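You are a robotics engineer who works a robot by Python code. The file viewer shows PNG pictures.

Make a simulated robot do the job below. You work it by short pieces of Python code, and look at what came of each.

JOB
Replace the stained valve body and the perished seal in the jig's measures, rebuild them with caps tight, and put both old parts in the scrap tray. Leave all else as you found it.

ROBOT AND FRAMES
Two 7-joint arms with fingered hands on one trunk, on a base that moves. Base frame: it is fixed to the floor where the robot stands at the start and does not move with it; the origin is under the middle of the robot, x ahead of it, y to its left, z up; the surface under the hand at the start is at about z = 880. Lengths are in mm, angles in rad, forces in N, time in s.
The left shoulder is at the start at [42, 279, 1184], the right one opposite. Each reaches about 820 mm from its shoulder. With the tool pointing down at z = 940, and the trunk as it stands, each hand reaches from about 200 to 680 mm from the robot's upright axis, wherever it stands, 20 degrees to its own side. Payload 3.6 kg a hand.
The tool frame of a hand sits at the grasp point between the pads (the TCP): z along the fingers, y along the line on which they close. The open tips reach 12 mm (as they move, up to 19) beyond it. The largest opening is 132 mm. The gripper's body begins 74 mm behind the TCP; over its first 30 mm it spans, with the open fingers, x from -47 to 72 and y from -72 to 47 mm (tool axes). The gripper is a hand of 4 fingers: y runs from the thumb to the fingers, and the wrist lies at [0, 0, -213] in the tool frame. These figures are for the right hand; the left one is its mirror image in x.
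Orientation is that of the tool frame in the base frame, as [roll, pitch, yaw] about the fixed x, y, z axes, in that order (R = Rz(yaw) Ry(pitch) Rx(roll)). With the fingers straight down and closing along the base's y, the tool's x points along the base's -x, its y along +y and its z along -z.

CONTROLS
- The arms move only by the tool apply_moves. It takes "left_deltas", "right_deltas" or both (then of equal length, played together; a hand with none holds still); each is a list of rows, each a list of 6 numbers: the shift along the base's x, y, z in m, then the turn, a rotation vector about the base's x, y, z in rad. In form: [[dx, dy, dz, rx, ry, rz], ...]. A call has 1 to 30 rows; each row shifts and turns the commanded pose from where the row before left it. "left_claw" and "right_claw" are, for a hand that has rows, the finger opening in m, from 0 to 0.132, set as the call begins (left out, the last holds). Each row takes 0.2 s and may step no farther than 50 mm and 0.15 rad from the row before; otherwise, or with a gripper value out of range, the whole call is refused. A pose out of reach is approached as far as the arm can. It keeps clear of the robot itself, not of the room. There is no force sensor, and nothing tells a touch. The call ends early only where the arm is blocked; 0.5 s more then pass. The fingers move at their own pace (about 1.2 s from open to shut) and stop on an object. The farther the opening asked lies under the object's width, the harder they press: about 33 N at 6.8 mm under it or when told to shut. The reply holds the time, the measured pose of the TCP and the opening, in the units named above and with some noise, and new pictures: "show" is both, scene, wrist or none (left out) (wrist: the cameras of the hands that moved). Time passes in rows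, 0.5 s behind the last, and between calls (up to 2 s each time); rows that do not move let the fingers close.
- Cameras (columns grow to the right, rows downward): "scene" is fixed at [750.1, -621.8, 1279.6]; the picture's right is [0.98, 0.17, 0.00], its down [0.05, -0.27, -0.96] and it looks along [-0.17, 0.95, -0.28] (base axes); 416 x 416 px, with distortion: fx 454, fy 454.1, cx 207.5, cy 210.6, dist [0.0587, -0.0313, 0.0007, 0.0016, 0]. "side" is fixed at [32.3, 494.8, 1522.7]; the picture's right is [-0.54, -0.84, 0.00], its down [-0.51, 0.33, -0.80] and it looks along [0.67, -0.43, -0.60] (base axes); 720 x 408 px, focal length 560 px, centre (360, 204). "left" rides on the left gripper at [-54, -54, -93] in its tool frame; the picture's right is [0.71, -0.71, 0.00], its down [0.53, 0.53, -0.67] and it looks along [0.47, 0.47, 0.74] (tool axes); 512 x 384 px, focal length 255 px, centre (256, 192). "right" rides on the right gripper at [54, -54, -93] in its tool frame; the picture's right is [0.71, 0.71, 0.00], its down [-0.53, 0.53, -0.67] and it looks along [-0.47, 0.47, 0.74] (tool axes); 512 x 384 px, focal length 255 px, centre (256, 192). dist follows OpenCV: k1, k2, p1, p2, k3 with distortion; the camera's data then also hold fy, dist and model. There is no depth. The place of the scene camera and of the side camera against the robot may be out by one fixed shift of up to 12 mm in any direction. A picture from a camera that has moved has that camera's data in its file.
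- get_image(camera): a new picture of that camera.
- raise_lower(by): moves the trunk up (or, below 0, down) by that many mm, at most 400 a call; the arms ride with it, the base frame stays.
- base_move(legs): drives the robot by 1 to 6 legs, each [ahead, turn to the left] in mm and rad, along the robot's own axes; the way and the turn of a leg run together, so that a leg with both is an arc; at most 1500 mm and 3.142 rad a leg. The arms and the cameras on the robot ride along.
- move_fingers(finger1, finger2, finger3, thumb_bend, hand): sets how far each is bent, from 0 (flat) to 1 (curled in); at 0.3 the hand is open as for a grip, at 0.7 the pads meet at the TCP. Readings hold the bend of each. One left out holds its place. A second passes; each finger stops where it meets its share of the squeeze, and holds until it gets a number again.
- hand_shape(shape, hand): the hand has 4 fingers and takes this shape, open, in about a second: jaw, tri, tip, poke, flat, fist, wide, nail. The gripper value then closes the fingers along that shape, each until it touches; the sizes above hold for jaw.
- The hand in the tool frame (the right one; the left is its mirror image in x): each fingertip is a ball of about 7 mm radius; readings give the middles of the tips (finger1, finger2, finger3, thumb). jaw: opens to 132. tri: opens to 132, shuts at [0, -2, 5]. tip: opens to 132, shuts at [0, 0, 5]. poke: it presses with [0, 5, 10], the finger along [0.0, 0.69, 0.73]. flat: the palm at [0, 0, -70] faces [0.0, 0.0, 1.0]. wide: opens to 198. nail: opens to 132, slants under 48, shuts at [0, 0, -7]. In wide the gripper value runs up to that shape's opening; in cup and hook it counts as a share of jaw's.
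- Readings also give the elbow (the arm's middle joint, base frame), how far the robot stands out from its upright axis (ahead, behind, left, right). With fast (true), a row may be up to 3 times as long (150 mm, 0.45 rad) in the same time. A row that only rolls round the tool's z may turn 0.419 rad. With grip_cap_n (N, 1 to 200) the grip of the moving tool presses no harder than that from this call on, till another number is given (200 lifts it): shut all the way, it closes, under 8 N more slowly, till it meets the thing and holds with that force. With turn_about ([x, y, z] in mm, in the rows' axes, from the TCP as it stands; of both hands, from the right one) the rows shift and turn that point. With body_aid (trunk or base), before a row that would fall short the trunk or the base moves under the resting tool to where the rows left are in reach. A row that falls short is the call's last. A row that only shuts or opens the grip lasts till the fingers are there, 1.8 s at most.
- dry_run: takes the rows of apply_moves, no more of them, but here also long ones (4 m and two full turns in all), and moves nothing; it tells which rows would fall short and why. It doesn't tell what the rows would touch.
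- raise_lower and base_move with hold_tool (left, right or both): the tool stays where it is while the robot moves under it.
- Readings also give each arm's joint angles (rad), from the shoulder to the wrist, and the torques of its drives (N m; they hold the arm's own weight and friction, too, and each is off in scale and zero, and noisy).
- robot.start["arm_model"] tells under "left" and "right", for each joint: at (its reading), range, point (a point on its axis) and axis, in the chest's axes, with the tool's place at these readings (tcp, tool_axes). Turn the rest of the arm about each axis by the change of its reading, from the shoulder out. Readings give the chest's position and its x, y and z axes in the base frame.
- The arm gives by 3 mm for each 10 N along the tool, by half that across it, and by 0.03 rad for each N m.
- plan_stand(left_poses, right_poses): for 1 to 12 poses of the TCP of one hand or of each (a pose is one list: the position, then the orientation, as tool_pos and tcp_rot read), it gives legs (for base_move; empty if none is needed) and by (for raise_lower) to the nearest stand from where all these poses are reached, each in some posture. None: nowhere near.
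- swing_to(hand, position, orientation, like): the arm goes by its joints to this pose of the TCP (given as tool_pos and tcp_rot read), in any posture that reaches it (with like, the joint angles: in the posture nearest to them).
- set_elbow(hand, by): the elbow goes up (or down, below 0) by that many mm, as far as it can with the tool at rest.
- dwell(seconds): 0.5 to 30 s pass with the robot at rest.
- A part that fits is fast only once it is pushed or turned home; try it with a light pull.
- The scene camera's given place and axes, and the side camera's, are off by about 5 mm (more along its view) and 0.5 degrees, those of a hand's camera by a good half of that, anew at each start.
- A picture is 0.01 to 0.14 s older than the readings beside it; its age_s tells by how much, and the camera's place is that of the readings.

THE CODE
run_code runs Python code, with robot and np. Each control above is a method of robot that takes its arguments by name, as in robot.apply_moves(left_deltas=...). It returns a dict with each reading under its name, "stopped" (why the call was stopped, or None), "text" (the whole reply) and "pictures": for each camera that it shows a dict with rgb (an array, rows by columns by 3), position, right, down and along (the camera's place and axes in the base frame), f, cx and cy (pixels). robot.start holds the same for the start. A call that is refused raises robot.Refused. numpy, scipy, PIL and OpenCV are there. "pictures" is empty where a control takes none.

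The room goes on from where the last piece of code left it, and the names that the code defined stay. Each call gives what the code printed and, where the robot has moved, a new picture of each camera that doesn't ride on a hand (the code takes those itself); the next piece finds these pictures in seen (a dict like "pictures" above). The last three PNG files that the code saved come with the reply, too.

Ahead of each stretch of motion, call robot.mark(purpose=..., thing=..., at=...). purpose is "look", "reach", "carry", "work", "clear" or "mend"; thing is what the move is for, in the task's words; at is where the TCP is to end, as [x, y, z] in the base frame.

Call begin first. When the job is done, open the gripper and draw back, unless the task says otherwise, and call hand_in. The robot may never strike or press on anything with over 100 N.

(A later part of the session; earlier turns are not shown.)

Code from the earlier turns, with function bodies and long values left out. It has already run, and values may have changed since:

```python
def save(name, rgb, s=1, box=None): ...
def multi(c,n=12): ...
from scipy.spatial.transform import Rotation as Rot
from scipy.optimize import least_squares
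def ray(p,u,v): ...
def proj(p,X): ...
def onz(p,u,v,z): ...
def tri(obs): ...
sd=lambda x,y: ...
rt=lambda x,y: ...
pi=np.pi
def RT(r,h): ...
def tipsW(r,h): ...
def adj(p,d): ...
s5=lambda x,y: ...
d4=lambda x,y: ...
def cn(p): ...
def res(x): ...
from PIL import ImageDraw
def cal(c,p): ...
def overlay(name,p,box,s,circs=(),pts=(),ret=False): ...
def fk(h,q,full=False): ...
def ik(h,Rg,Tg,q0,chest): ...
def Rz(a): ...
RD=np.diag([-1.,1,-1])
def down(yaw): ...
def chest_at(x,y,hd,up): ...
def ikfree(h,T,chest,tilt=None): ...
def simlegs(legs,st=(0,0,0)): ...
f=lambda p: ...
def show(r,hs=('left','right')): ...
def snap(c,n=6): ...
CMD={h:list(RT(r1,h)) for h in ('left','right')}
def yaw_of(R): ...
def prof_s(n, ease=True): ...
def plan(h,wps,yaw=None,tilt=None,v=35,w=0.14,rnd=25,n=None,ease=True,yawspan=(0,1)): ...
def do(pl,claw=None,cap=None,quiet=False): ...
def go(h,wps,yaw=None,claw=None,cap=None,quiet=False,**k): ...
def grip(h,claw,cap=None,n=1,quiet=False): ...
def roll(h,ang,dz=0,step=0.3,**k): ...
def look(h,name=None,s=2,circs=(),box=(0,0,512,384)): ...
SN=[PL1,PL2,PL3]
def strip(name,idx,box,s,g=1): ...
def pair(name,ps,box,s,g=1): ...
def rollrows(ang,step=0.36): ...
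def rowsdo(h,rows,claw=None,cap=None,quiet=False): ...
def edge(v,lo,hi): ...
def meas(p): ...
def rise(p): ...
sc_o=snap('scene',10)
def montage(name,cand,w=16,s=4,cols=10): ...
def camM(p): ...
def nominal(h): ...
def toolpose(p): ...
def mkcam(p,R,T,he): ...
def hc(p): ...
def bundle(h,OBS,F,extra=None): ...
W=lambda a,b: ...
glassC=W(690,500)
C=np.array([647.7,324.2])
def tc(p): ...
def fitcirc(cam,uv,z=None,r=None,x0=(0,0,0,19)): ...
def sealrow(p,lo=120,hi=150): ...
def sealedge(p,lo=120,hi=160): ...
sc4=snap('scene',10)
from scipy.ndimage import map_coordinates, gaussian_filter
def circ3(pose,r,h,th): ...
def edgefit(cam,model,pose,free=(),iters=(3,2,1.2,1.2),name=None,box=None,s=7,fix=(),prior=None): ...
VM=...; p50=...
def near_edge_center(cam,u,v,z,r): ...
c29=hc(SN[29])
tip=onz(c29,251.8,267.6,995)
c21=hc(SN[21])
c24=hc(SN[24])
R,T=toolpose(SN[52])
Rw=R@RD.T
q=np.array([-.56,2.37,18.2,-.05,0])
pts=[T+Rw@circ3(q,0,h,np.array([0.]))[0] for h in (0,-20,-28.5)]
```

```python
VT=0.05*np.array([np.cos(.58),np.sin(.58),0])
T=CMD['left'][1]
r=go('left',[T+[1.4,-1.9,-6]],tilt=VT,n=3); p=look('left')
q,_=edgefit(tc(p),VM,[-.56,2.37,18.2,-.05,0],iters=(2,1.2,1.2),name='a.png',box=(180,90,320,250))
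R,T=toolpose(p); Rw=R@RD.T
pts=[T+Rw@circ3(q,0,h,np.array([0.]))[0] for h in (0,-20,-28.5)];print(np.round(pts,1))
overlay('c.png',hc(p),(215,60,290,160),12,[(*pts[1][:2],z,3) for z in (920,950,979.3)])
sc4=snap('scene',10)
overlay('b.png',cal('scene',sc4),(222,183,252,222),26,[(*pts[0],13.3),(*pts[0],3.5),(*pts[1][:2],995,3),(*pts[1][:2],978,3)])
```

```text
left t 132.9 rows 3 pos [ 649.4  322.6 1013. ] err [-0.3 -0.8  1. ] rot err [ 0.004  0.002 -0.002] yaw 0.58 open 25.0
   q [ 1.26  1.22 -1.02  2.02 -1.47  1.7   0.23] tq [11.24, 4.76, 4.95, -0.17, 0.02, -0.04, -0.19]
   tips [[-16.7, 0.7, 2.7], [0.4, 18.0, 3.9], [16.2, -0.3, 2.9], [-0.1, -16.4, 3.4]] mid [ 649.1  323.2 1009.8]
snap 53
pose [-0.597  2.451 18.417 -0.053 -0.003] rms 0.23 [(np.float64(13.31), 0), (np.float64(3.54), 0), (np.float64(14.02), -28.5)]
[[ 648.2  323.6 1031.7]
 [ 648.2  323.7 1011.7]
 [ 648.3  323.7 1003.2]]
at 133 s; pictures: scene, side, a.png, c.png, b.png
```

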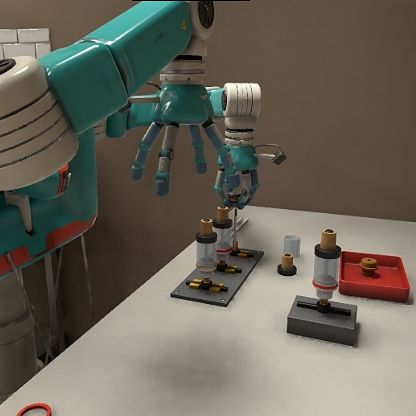

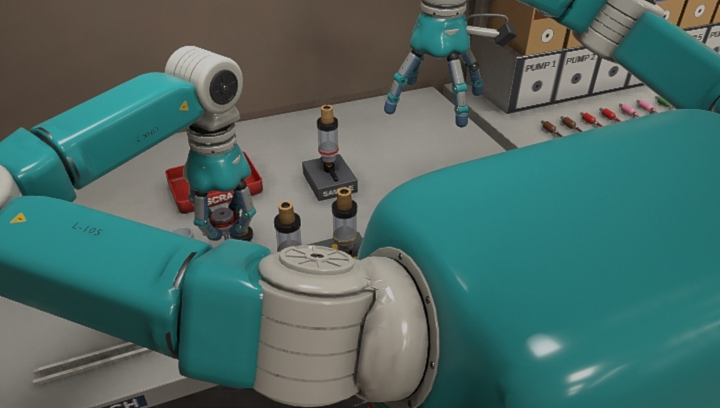

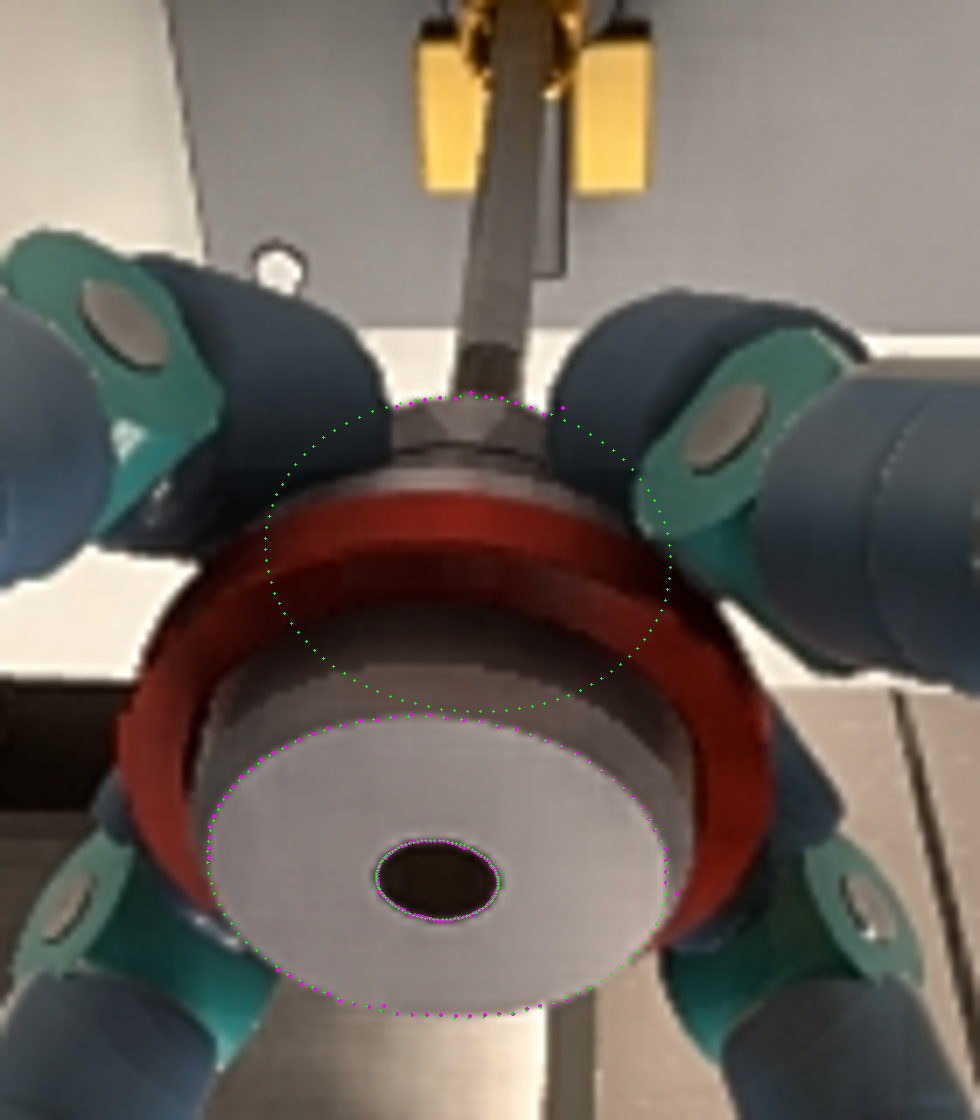

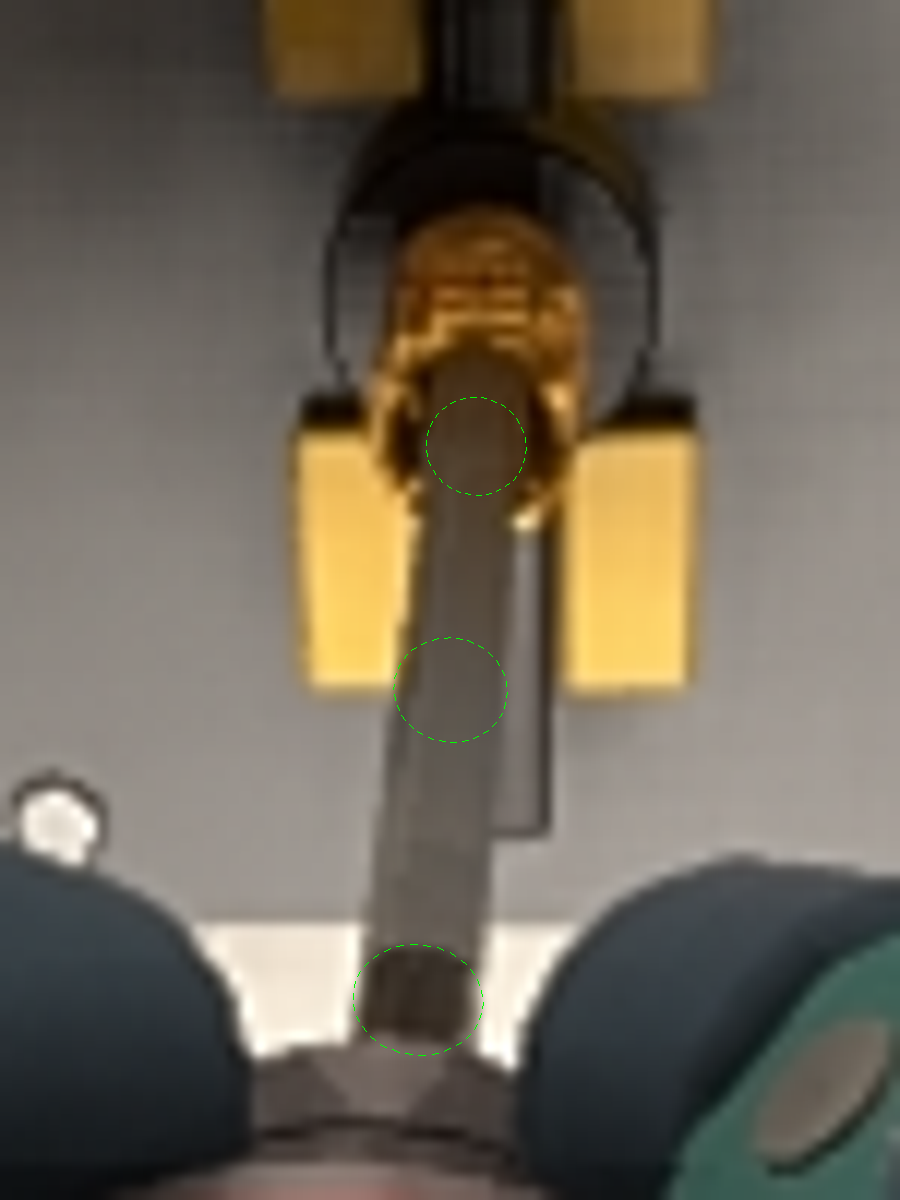

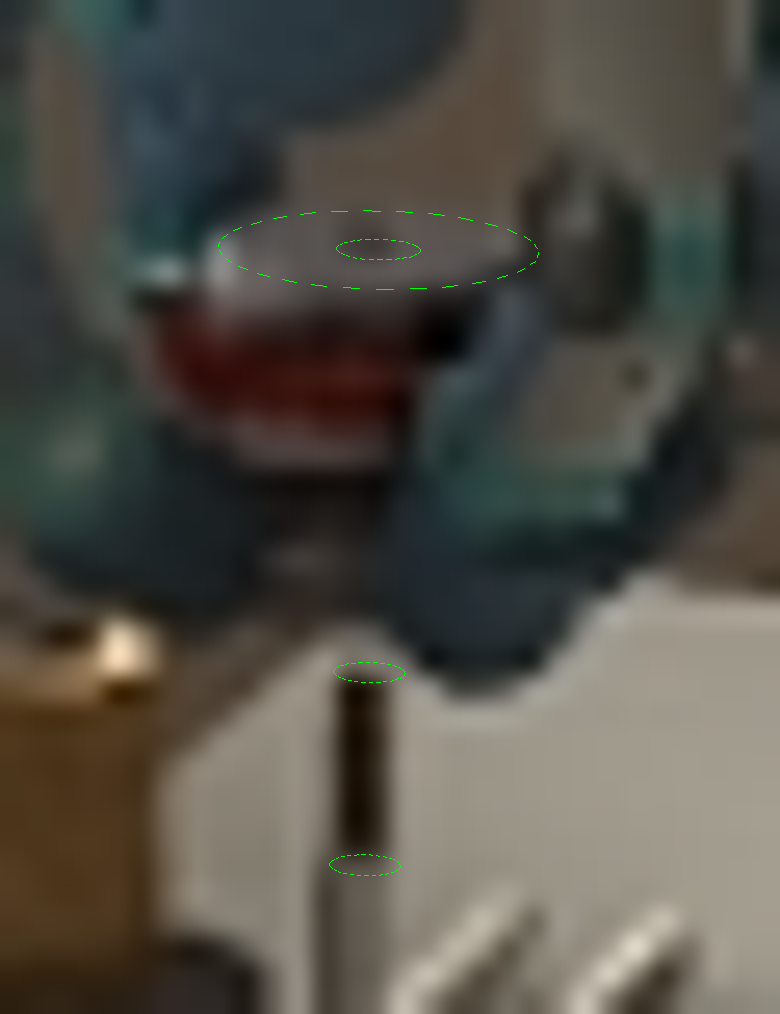

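```python
T=CMD['left'][1]
r=go('left',[T+[-.3,0,-23]],tilt=VT,v=4); p=look('left')
q,_=edgefit(tc(p),VM,[-.56,2.37,18.2,-.05,0],iters=(3,2,1.2,1.2),name='a.png',box=(180,60,320,250),s=6)
sc5=snap('scene',10); pair('b.png',[sc4,sc5],(215,185,270,265),12,.7)
```

```text
left t 135.0 rows 8 pos [648.6 322.7 989.8] err [-0.8 -0.7  0.8] rot err [ 0.004  0.004 -0.003] yaw 0.58 open 25.0
   q [ 1.22  1.2  -1.04  2.02 -1.52  1.67  0.23] tq [10.95, 4.64, 5.18, -0.19, 0.01, 0.04, -0.2]
   tips [[-16.7, 0.7, 2.7], [0.4, 18.0, 3.9], [16.2, -0.3, 2.9], [-0.1, -16.4, 3.4]] mid [648.3 323.3 986.6]
snap 54
pose [-0.361  2.54  18.54  -0.055  0.001] rms 0.21 [(np.float64(13.31), 0), (np.float64(3.54), 0), (np.float64(14.02), -28.5)]
at 135 s; pictures: scene, side, a.png, b.png
```

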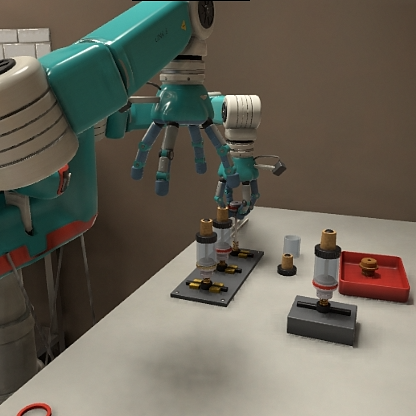

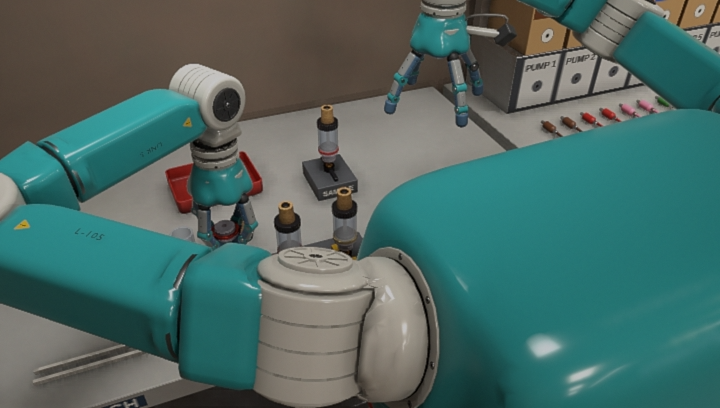

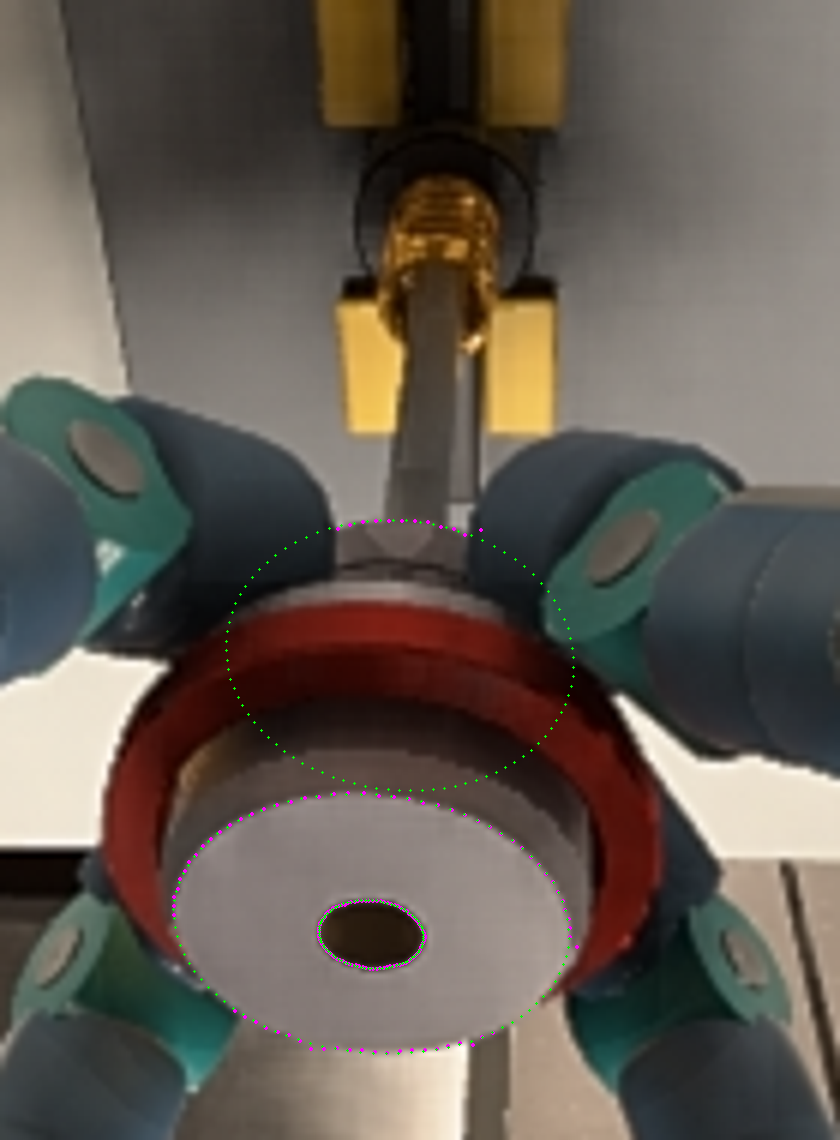

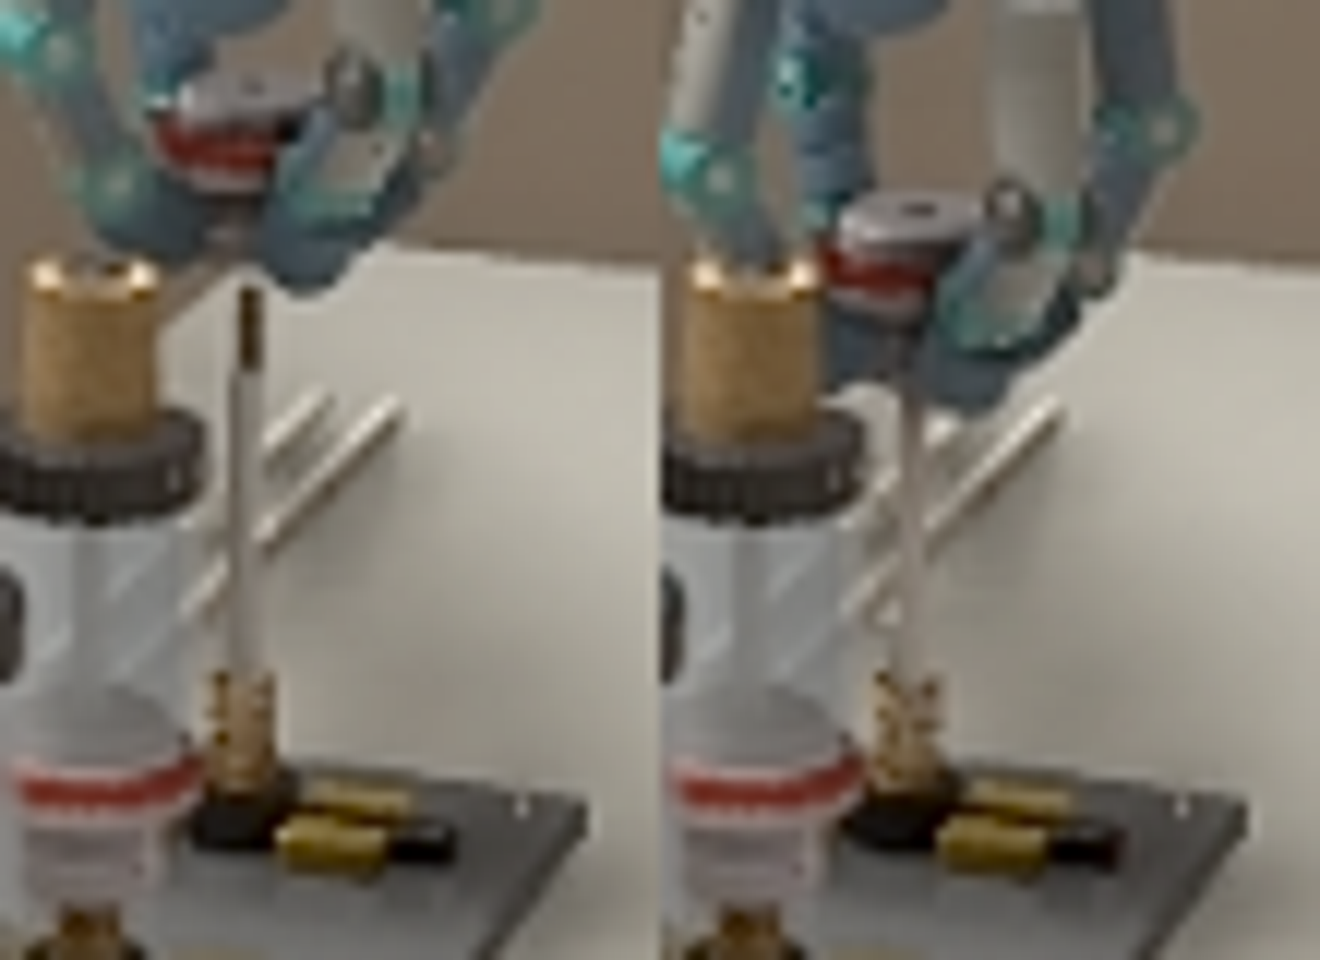

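```python
T=CMD['left'][1]
r=go('left',[[T[0],T[1],929.5]],tilt=VT,v=9); p=look('left')
r=grip('left',52); p=look('left')
strip('a.png',[55,56,38],(180,70,320,290),3.5,.7)
sc6=snap('scene',10); pair('b.png',[sc_o,sc6],(215,185,270,265),12,.7); meas(sc6)
```

```text
left t 137.5 rows 10 pos [649.9 324.1 931. ] err [0.5 0.7 1.5] rot err [ 0.004  0.004 -0.003] yaw 0.58 open 24.7
   q [ 1.11  1.16 -1.1   2.01 -1.65  1.58  0.22] tq [10.81, 5.07, 4.88, 0.14, 0.01, 0.05, -0.11]
   tips [[-16.7, 0.7, 2.7], [-0.2, 17.7, 5.3], [16.2, -0.3, 2.9], [-0.1, -16.4, 3.4]] mid [649.7 324.7 927.5]
snap 55
left t 139.0 rows 1 pos [649.8 323.6 931.2] err [0.4 0.2 1.7] rot err [ 0.004  0.004 -0.003] yaw 0.58 open 50.8
   q [ 1.12  1.16 -1.1   2.01 -1.65  1.58  0.23] tq [10.55, 5.6, 5.11, -0.01, 0.06, -0.01, -0.22]
   tips [[-31.6, 0.0, 4.6], [0.3, 31.6, 5.2], [31.8, 0.4, 5.4], [-0.2, -32.6, 5.9]] mid [649.7 323.7 925.9]
snap 56
cap 218.12 seal nan bar [88. 71. 36. 40. 40. 20. 23.  1.  1. 14. 26. 30. 32. 38.]
at 139 s; pictures: scene, side, a.png, b.png
```

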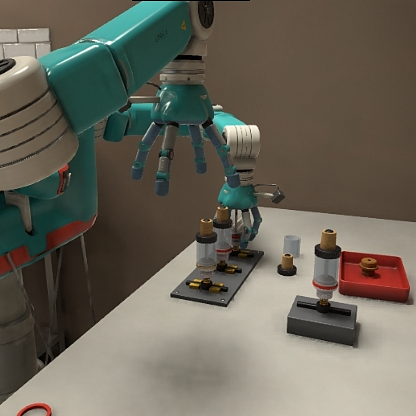

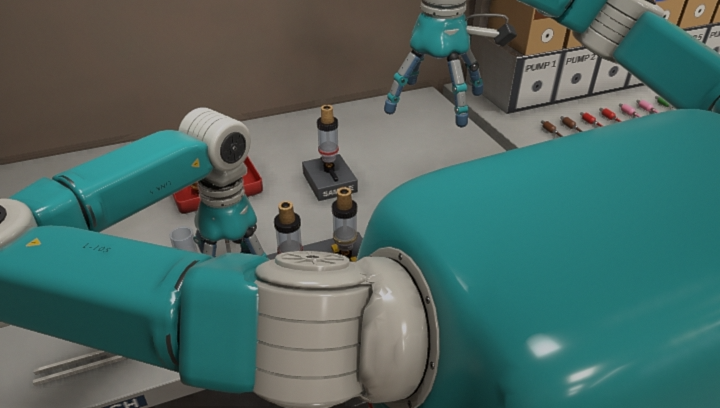

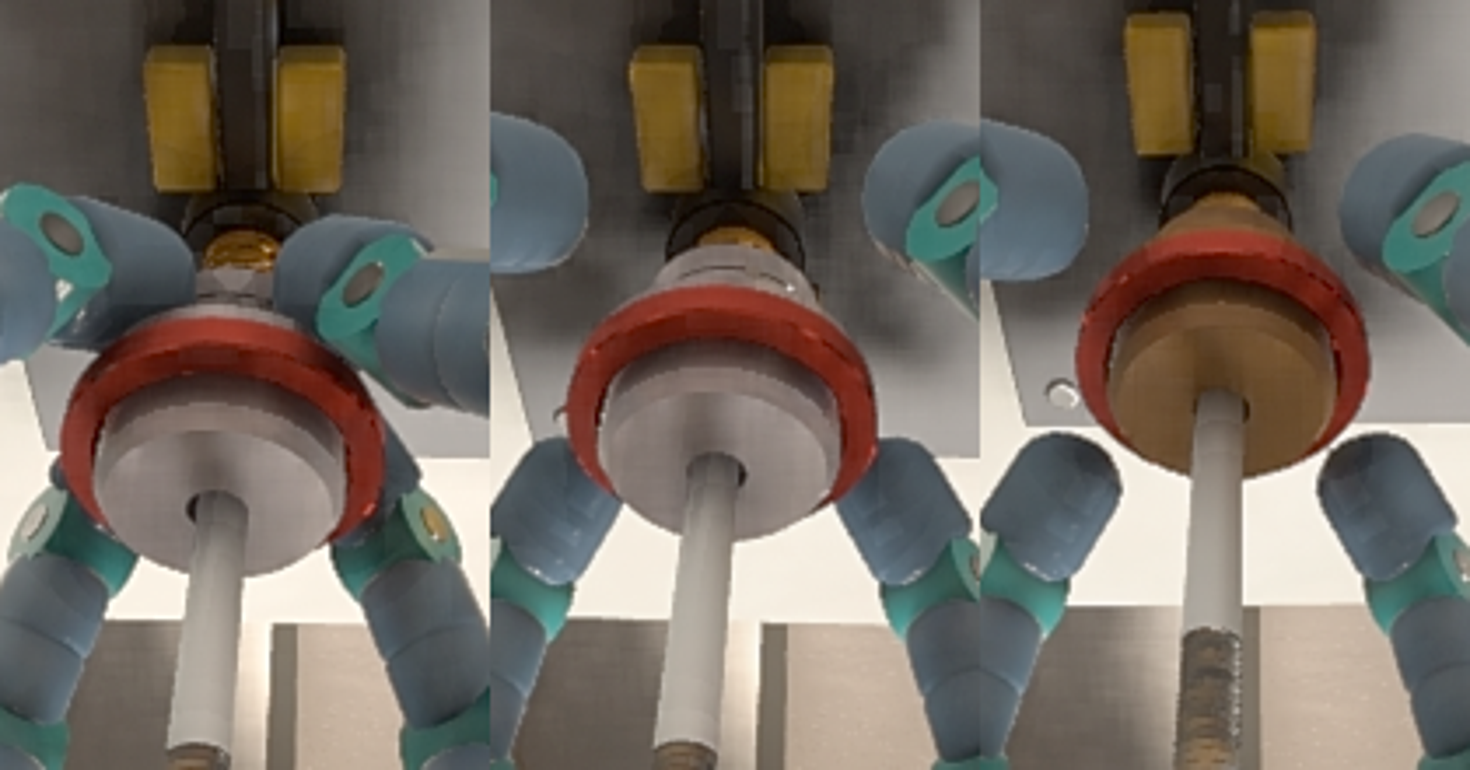

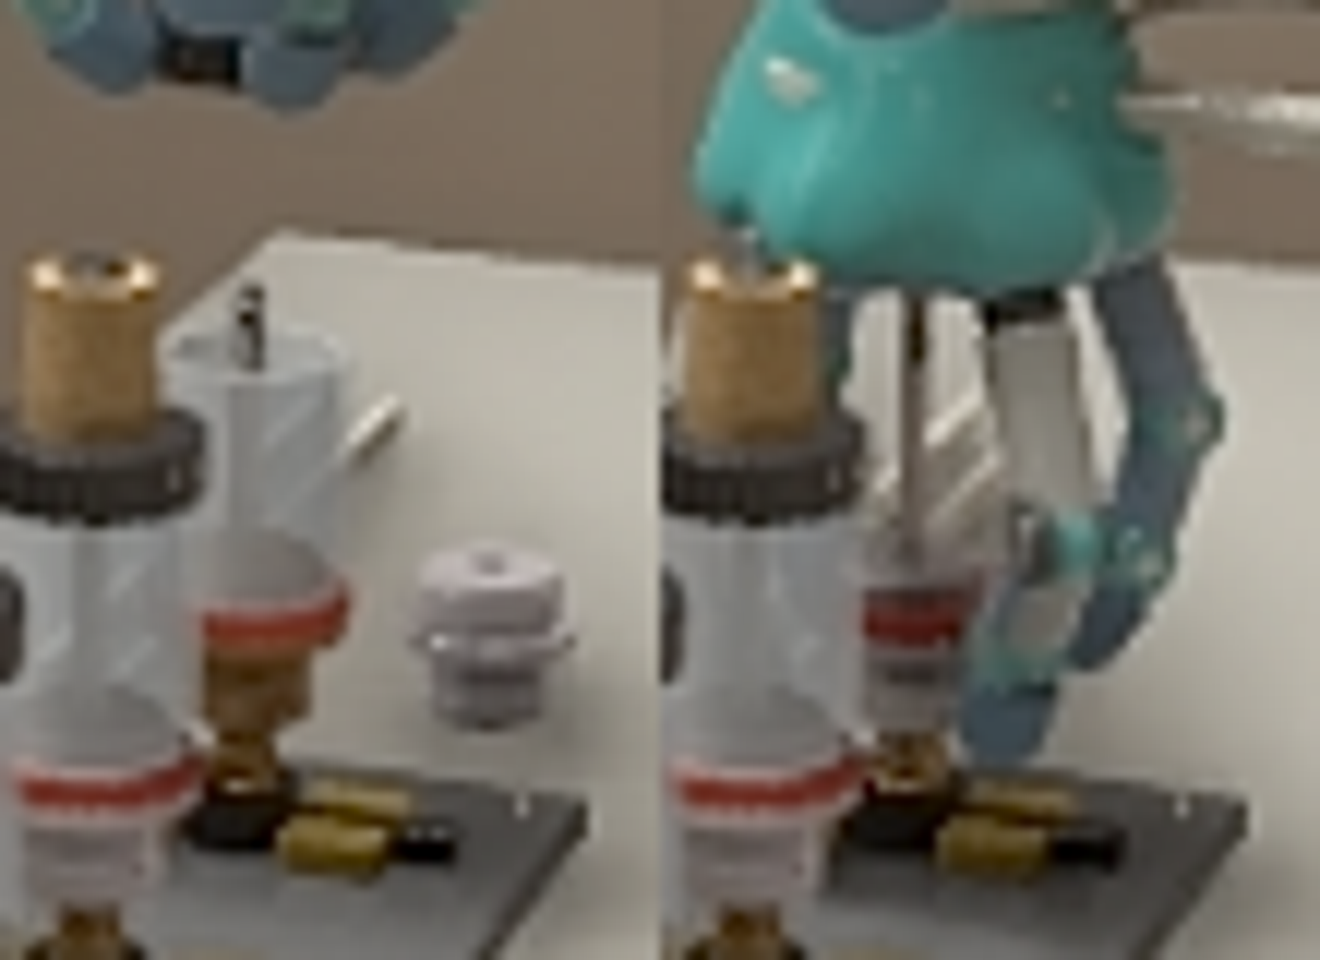

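```python
GM=[[18.3,0,[(-60,60),(150,210)]],[15.7,0,[(-60,60),(150,210)]]]
g,GM=edgefit(hc(SN[28]),GM,[*(glassC+[1.5,-.5]),927,0,0],free=[(0,0),(1,0)],fix=(2,3,4),iters=(4,3,2,1.2),name='c.png',box=(180,110,320,250),s=6)
robot.mark(purpose='reach',thing='glass',at=[*g[:2],917])
T=CMD['left'][1]; v=g[:2]+[.6,1.2]
r=go('left',[[T[0]-1,T[1]+1,1030],[*v,1030],[*v,915]],rnd=22,yawspan=(.2,.7),v=32); p=look('left')
zt=toolpose(p)[1][2]
edgefit(tc(p),GM,[0,0,927-zt,0,0],fix=(2,3,4),iters=(4,3,2,1.2),name='a.png',box=(180,90,320,250),s=6)
sc6=snap('scene',10); pair('b.png',[sc_o,sc6],(215,185,270,265),12,.7); meas(sc6)
```

```text
pose [776.32  359.494 927.      0.      0.   ] rms 0.28 [(np.float64(17.55), 0), (np.float64(14.62), 0)]
left t 142.2 rows 14 pos [776.3 359.6 916.6] err [-0.6 -1.1  1.6] rot err [ 0.004 -0.002 -0.   ] yaw 0.58 open 51.8
   q [ 1.14  1.03 -1.1   1.45 -1.68  1.51 -0.21] tq [12.62, 5.56, 4.82, 0.74, -0.02, -0.13, -0.14]
   tips [[-32.6, -0.1, 5.2], [0.0, 32.2, 4.7], [32.5, 0.1, 4.7], [-0.2, -32.6, 5.9]] mid [776.4 359.6 911.5]
snap 57
pose [-1.214  0.658 10.457  0.     0.   ] rms 0.37 [(np.float64(17.55), 0), (np.float64(14.62), 0)]
cap 217.92 seal 236.28 bar [185. 156.  87.  99.  94.  49.  66.   5.   2.  48.  90.  90.  91.  95.]
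at 142 s; pictures: scene, side, c.png, a.png, b.png
```

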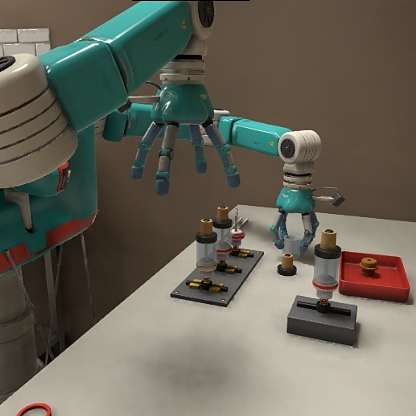

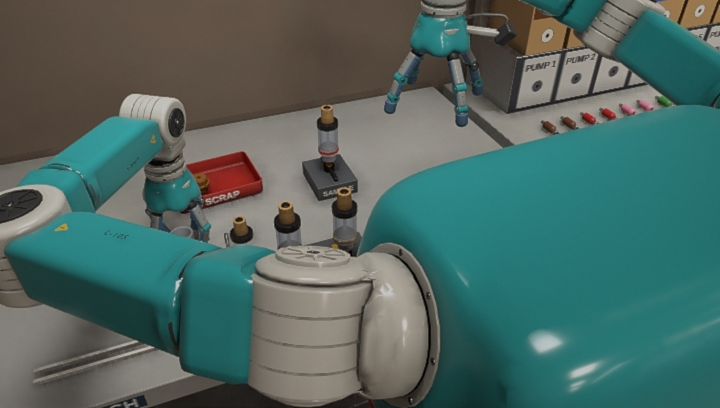

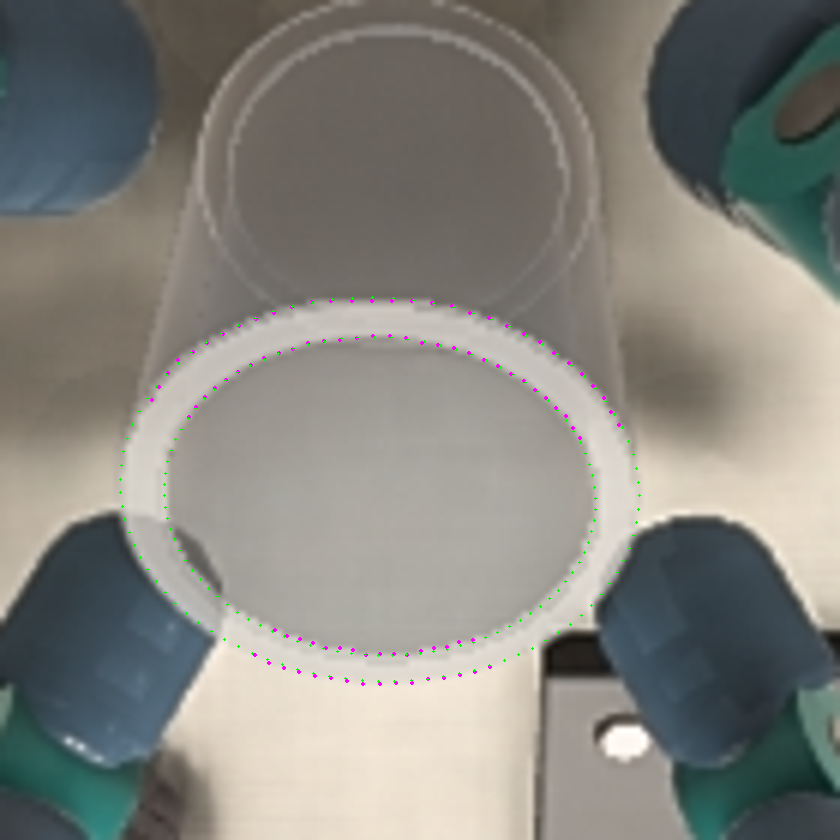

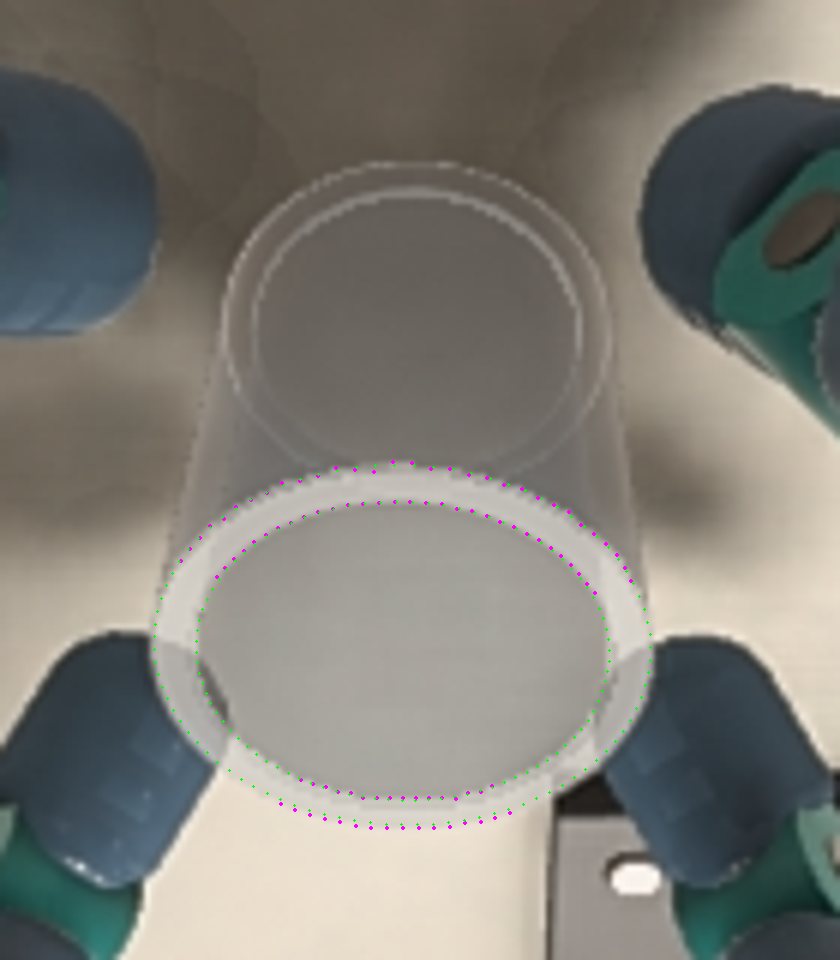

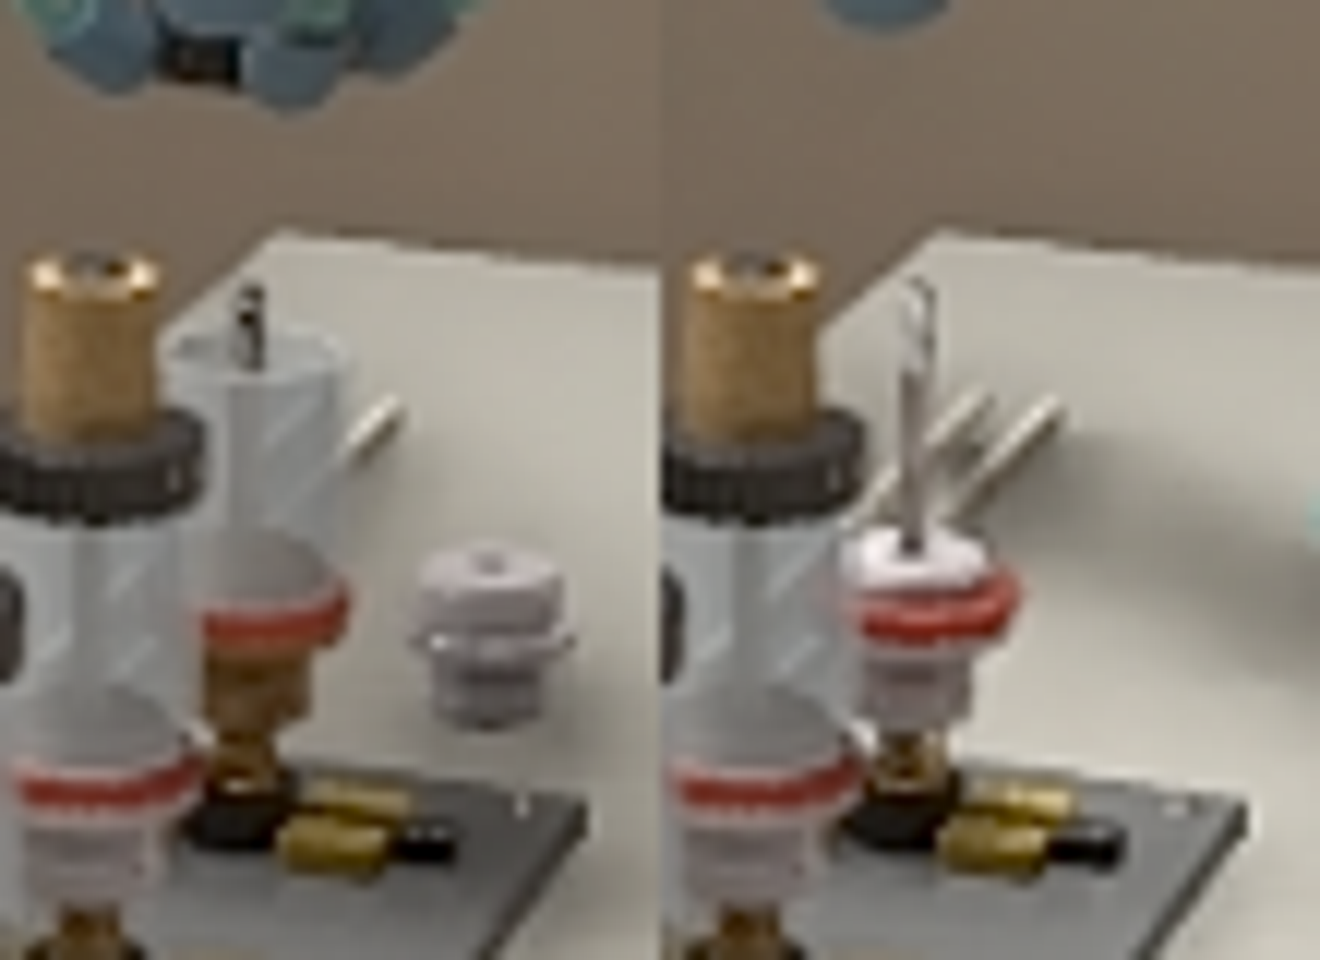

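```python
zt=toolpose(SN[57])[1][2]
GM=[[18,0,[(-88,88),(150,210)]],[15,0,[(-88,88),(150,210)]],[18,-45,[(-40,40)]]]
g,GM=edgefit(tc(SN[57]),GM,[-1.2,.7,925.5-zt,0,0],free=[(0,0),(1,0),(2,1)],fix=(2,3,4),iters=(3,2,1.2,1.2))
r=grip('left',20,cap=7); p=look('left')
g,_=edgefit(tc(p),GM,g,iters=(4,3,2,1.2,1.2),name='a.png',box=(180,90,320,250),s=6)
robot.mark(purpose='carry',thing='glass, on to the seal',at=[*C,973])
T=CMD['left'][1]; c=np.array([649.5,325.0])
r=go('left',[[T[0],T[1],1058],[*c,1058],[*c,992]],rnd=18,v=30); p=look('left')
g,_=edgefit(tc(p),GM,g,iters=(3,2,1.2,1.2),name='b.png',box=(180,70,320,250),s=6)
R,T=toolpose(p); Rw=R@RD.T
pts=[T+Rw@circ3(g,0,h,np.array([0.]))[0] for h in (0,GM[2][1])];print(np.round(pts,1))
overlay('c.png',hc(p),(200,70,300,220),7,[(*pts[1][:2],z,rr) for z,rr in ((937.3,19.5),(932.3,19.5),(995,2))])
```

```text
pose [-1.049  0.52   8.957  0.     0.   ] rms 0.76 [(np.float64(16.6), 0), (np.float64(16.61), 0), (18, np.float64(-40.39))]
left t 143.3 rows 1 pos [776.  359.5 916.3] err [-0.9 -1.2  1.3] rot err [ 0.004 -0.002 -0.   ] yaw 0.58 open 30.0
   q [ 1.14  1.03 -1.1   1.45 -1.68  1.51 -0.21] tq [13.26, 6.47, 5.29, 0.38, 0.03, -0.08, -0.19]
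   tips [[-22.0, 0.4, 4.7], [-0.6, 23.9, 4.3], [23.2, 0.0, 6.2], [-0.2, -21.5, 4.6]] mid [775.5 360.1 911.4]
snap 58
pose [-1.294 -0.582  8.225  0.008 -0.066] rms 0.75 [(np.float64(16.6), 0), (np.float64(16.61), 0), (18, np.float64(-40.39))]
left t 146.7 rows 14 pos [649.6 324.2 994.6] err [ 0.1 -0.8  2.6] rot err [ 0.004 -0.002 -0.   ] yaw 0.58 open 30.3
   q [ 1.2   1.24 -1.02  2.05 -1.53  1.62  0.22] tq [10.07, 4.53, 4.76, -0.28, -0.04, -0.11, -0.14]
   tips [[-22.0, 0.4, 4.7], [-0.6, 23.9, 4.3], [23.5, 0.3, 5.2], [-0.2, -21.5, 4.6]] mid [649.  324.8 989.9]
snap 59
pose [-1.169 -0.701  8.422  0.012 -0.065] rms 0.75 [(np.float64(16.6), 0), (np.float64(16.61), 0), (18, np.float64(-40.39))]
[[ 648.9  322.4 1003.4]
 [ 650.9  324.4  963.1]]
at 147 s; pictures: scene, side, a.png, b.png, c.png
```

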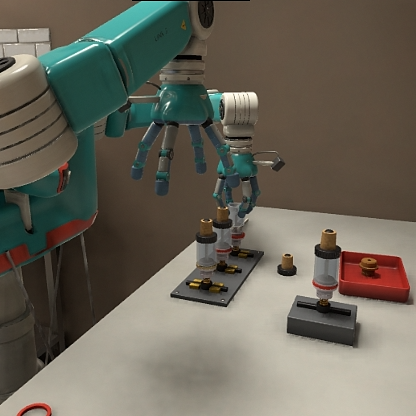

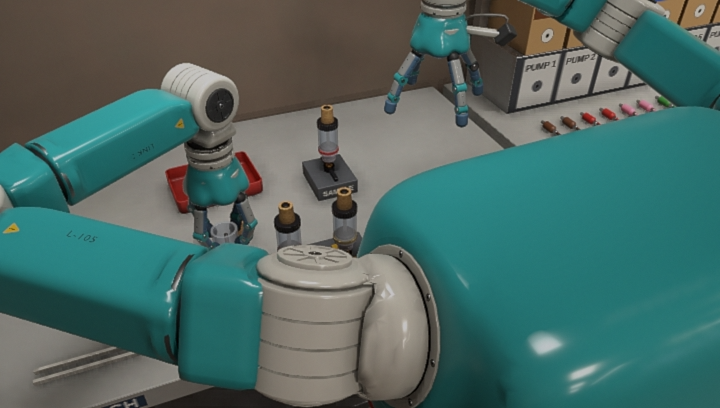

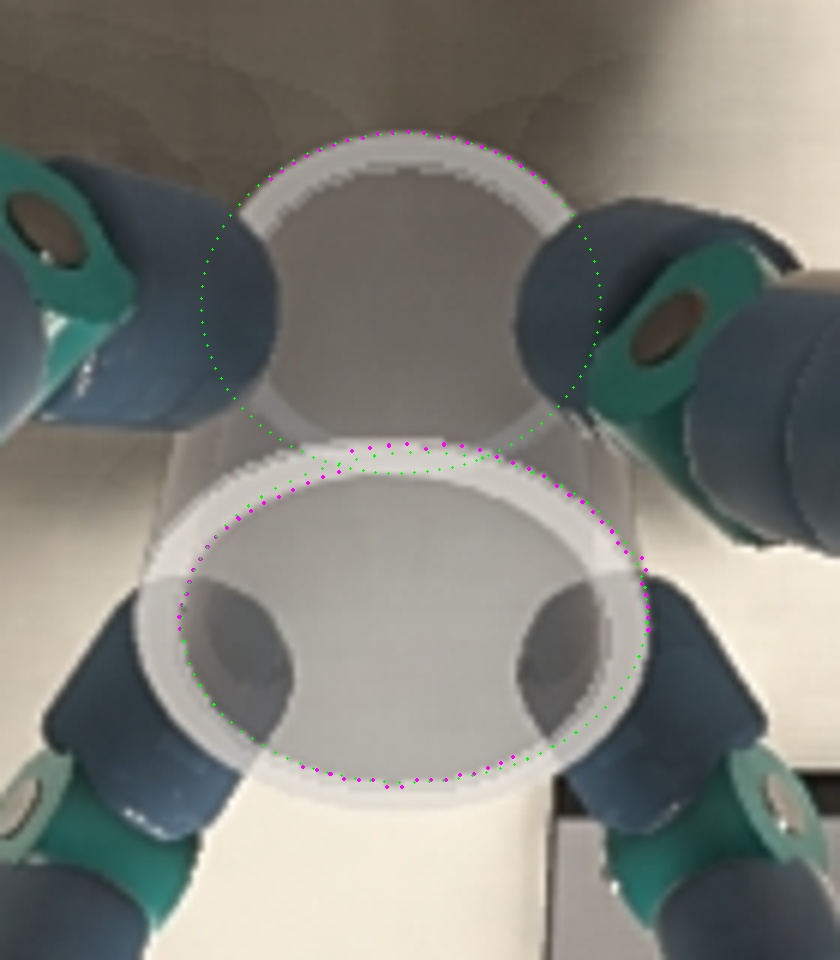

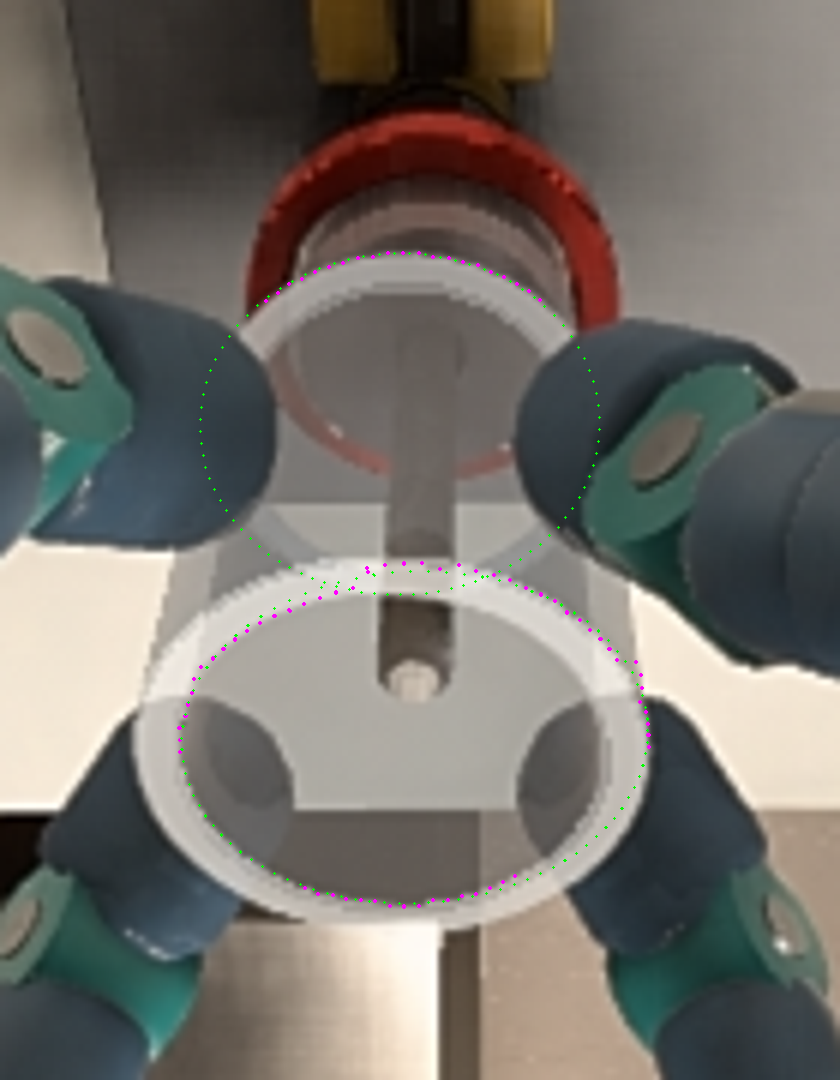

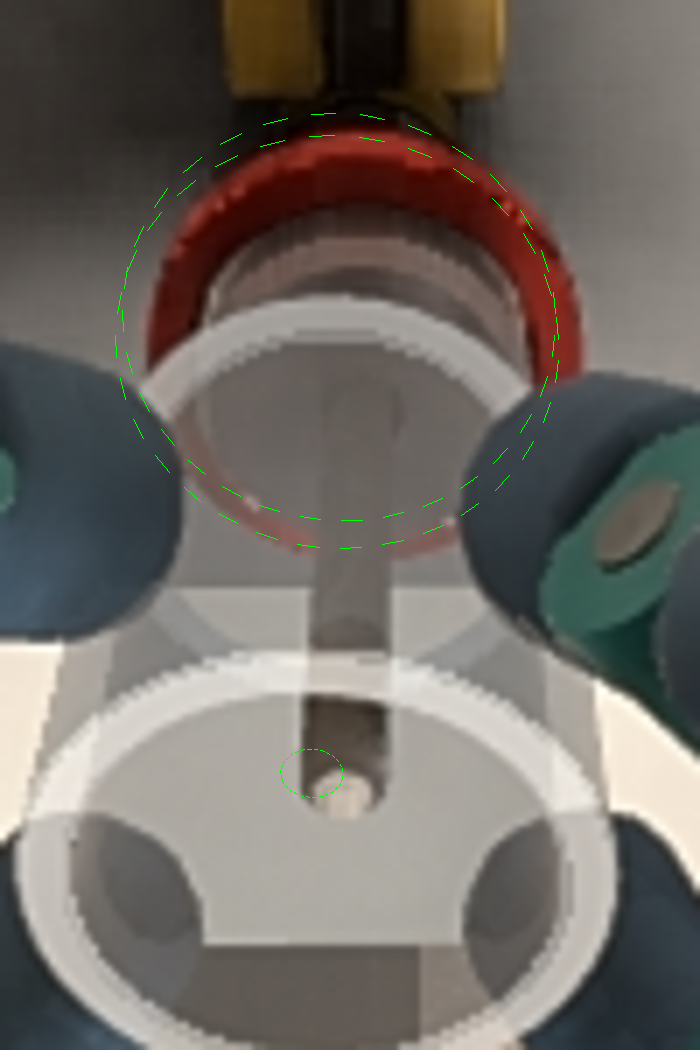

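```python
c57=tc(SN[57]); zt=toolpose(SN[57])[1][2]
f6=lambda L,o=(180,90):[(o[0]+a/6,o[1]+b/6) for a,b in L]
print(fitcirc(c57,f6([(151,637),(654,650),(402,466),(402,828)]),r=18,x0=(0,0,9,18)),fitcirc(c57,f6([(223,322),(611,330),(417,162)]),r=18,x0=(0,0,-36,18)),880.5-zt)
print(fitcirc(c57,f6([(151,637),(654,650),(402,466),(402,828)]),z=926.5-zt),fitcirc(c57,f6([(223,322),(611,330),(417,162)]),z=880.5-zt))
```

```text
(array([-2.09,  1.62,  9.33, 18.  ]), 0.05) (array([ -2.14,   1.46, -33.83,  18.  ]), 0.0) -36.04327854536655
(array([-1.68,  1.17,  9.96, 17.86]), 0.05) (array([ -3.07,   2.49, -36.04,  18.32]), 0.0)
at 147 s; pictures: none, as the robot has not moved
```

```python
p=SN[59]; R,T=toolpose(p); Rw=R@RD.T
for ro,hh in ((18,43.2),(18.3,44)):
    GM=[[ro,0,[(-88,88),(150,210)]],[ro-3,0,[(-88,88),(150,210)]],[ro,-hh,[(-40,40)]]]
    c0,_=fitcirc(tc(p),f6([(134,730),(651,740),(398,557),(398,927)],(180,70)),r=ro,x0=(0,0,9,18))
    g,_=edgefit(tc(p),GM,[*c0[:3],0,0],iters=(1.5,1.2,1.2),name='a.png',box=(180,70,320,250),s=6)
    pts=[T+Rw@circ3(g,0,h,np.array([0.]))[0] for h in (0,-hh)];print(np.round(pts,1),circ3(g,0,-5-g[2],np.array([0.])))
SM=[[19.5,-5,[(-50,50)]],[19.5,0,[(70,95),(-95,-70)]]]
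s,_=edgefit(hc(p),SM,[649,322.5,937.3,0,0],fix=(2,3,4),iters=(3,2,1.2),name='b.png',box=(200,70,300,220))
print(onz(hc(p),200+342/7,70+795/7,995))
```

```text
pose [ 0.344  0.219  9.813 -0.004 -0.001] rms 0.46 [(18, 0), (15, 0), (18, -43.2)]
[[ 649.6  323.9 1004.8]
 [ 649.8  324.   961.6]] [[ 0.36452323  0.15284848 -4.99984038]]
pose [-0.568  1.21   8.376 -0.005 -0.001] rms 0.46 [(18.3, 0), (15.3, 0), (18.3, -44)]
[[ 648.3  324.3 1003.4]
 [ 648.6  324.3  959.4]] [[-0.54866412  1.14495946 -4.99982701]]
pose [648.861 322.505 937.3     0.      0.   ] rms 0.68 [(19.5, -5), (19.5, 0)]
[648.73703836 322.85911564 995.        ]
at 147 s; pictures: a.png, b.png
```

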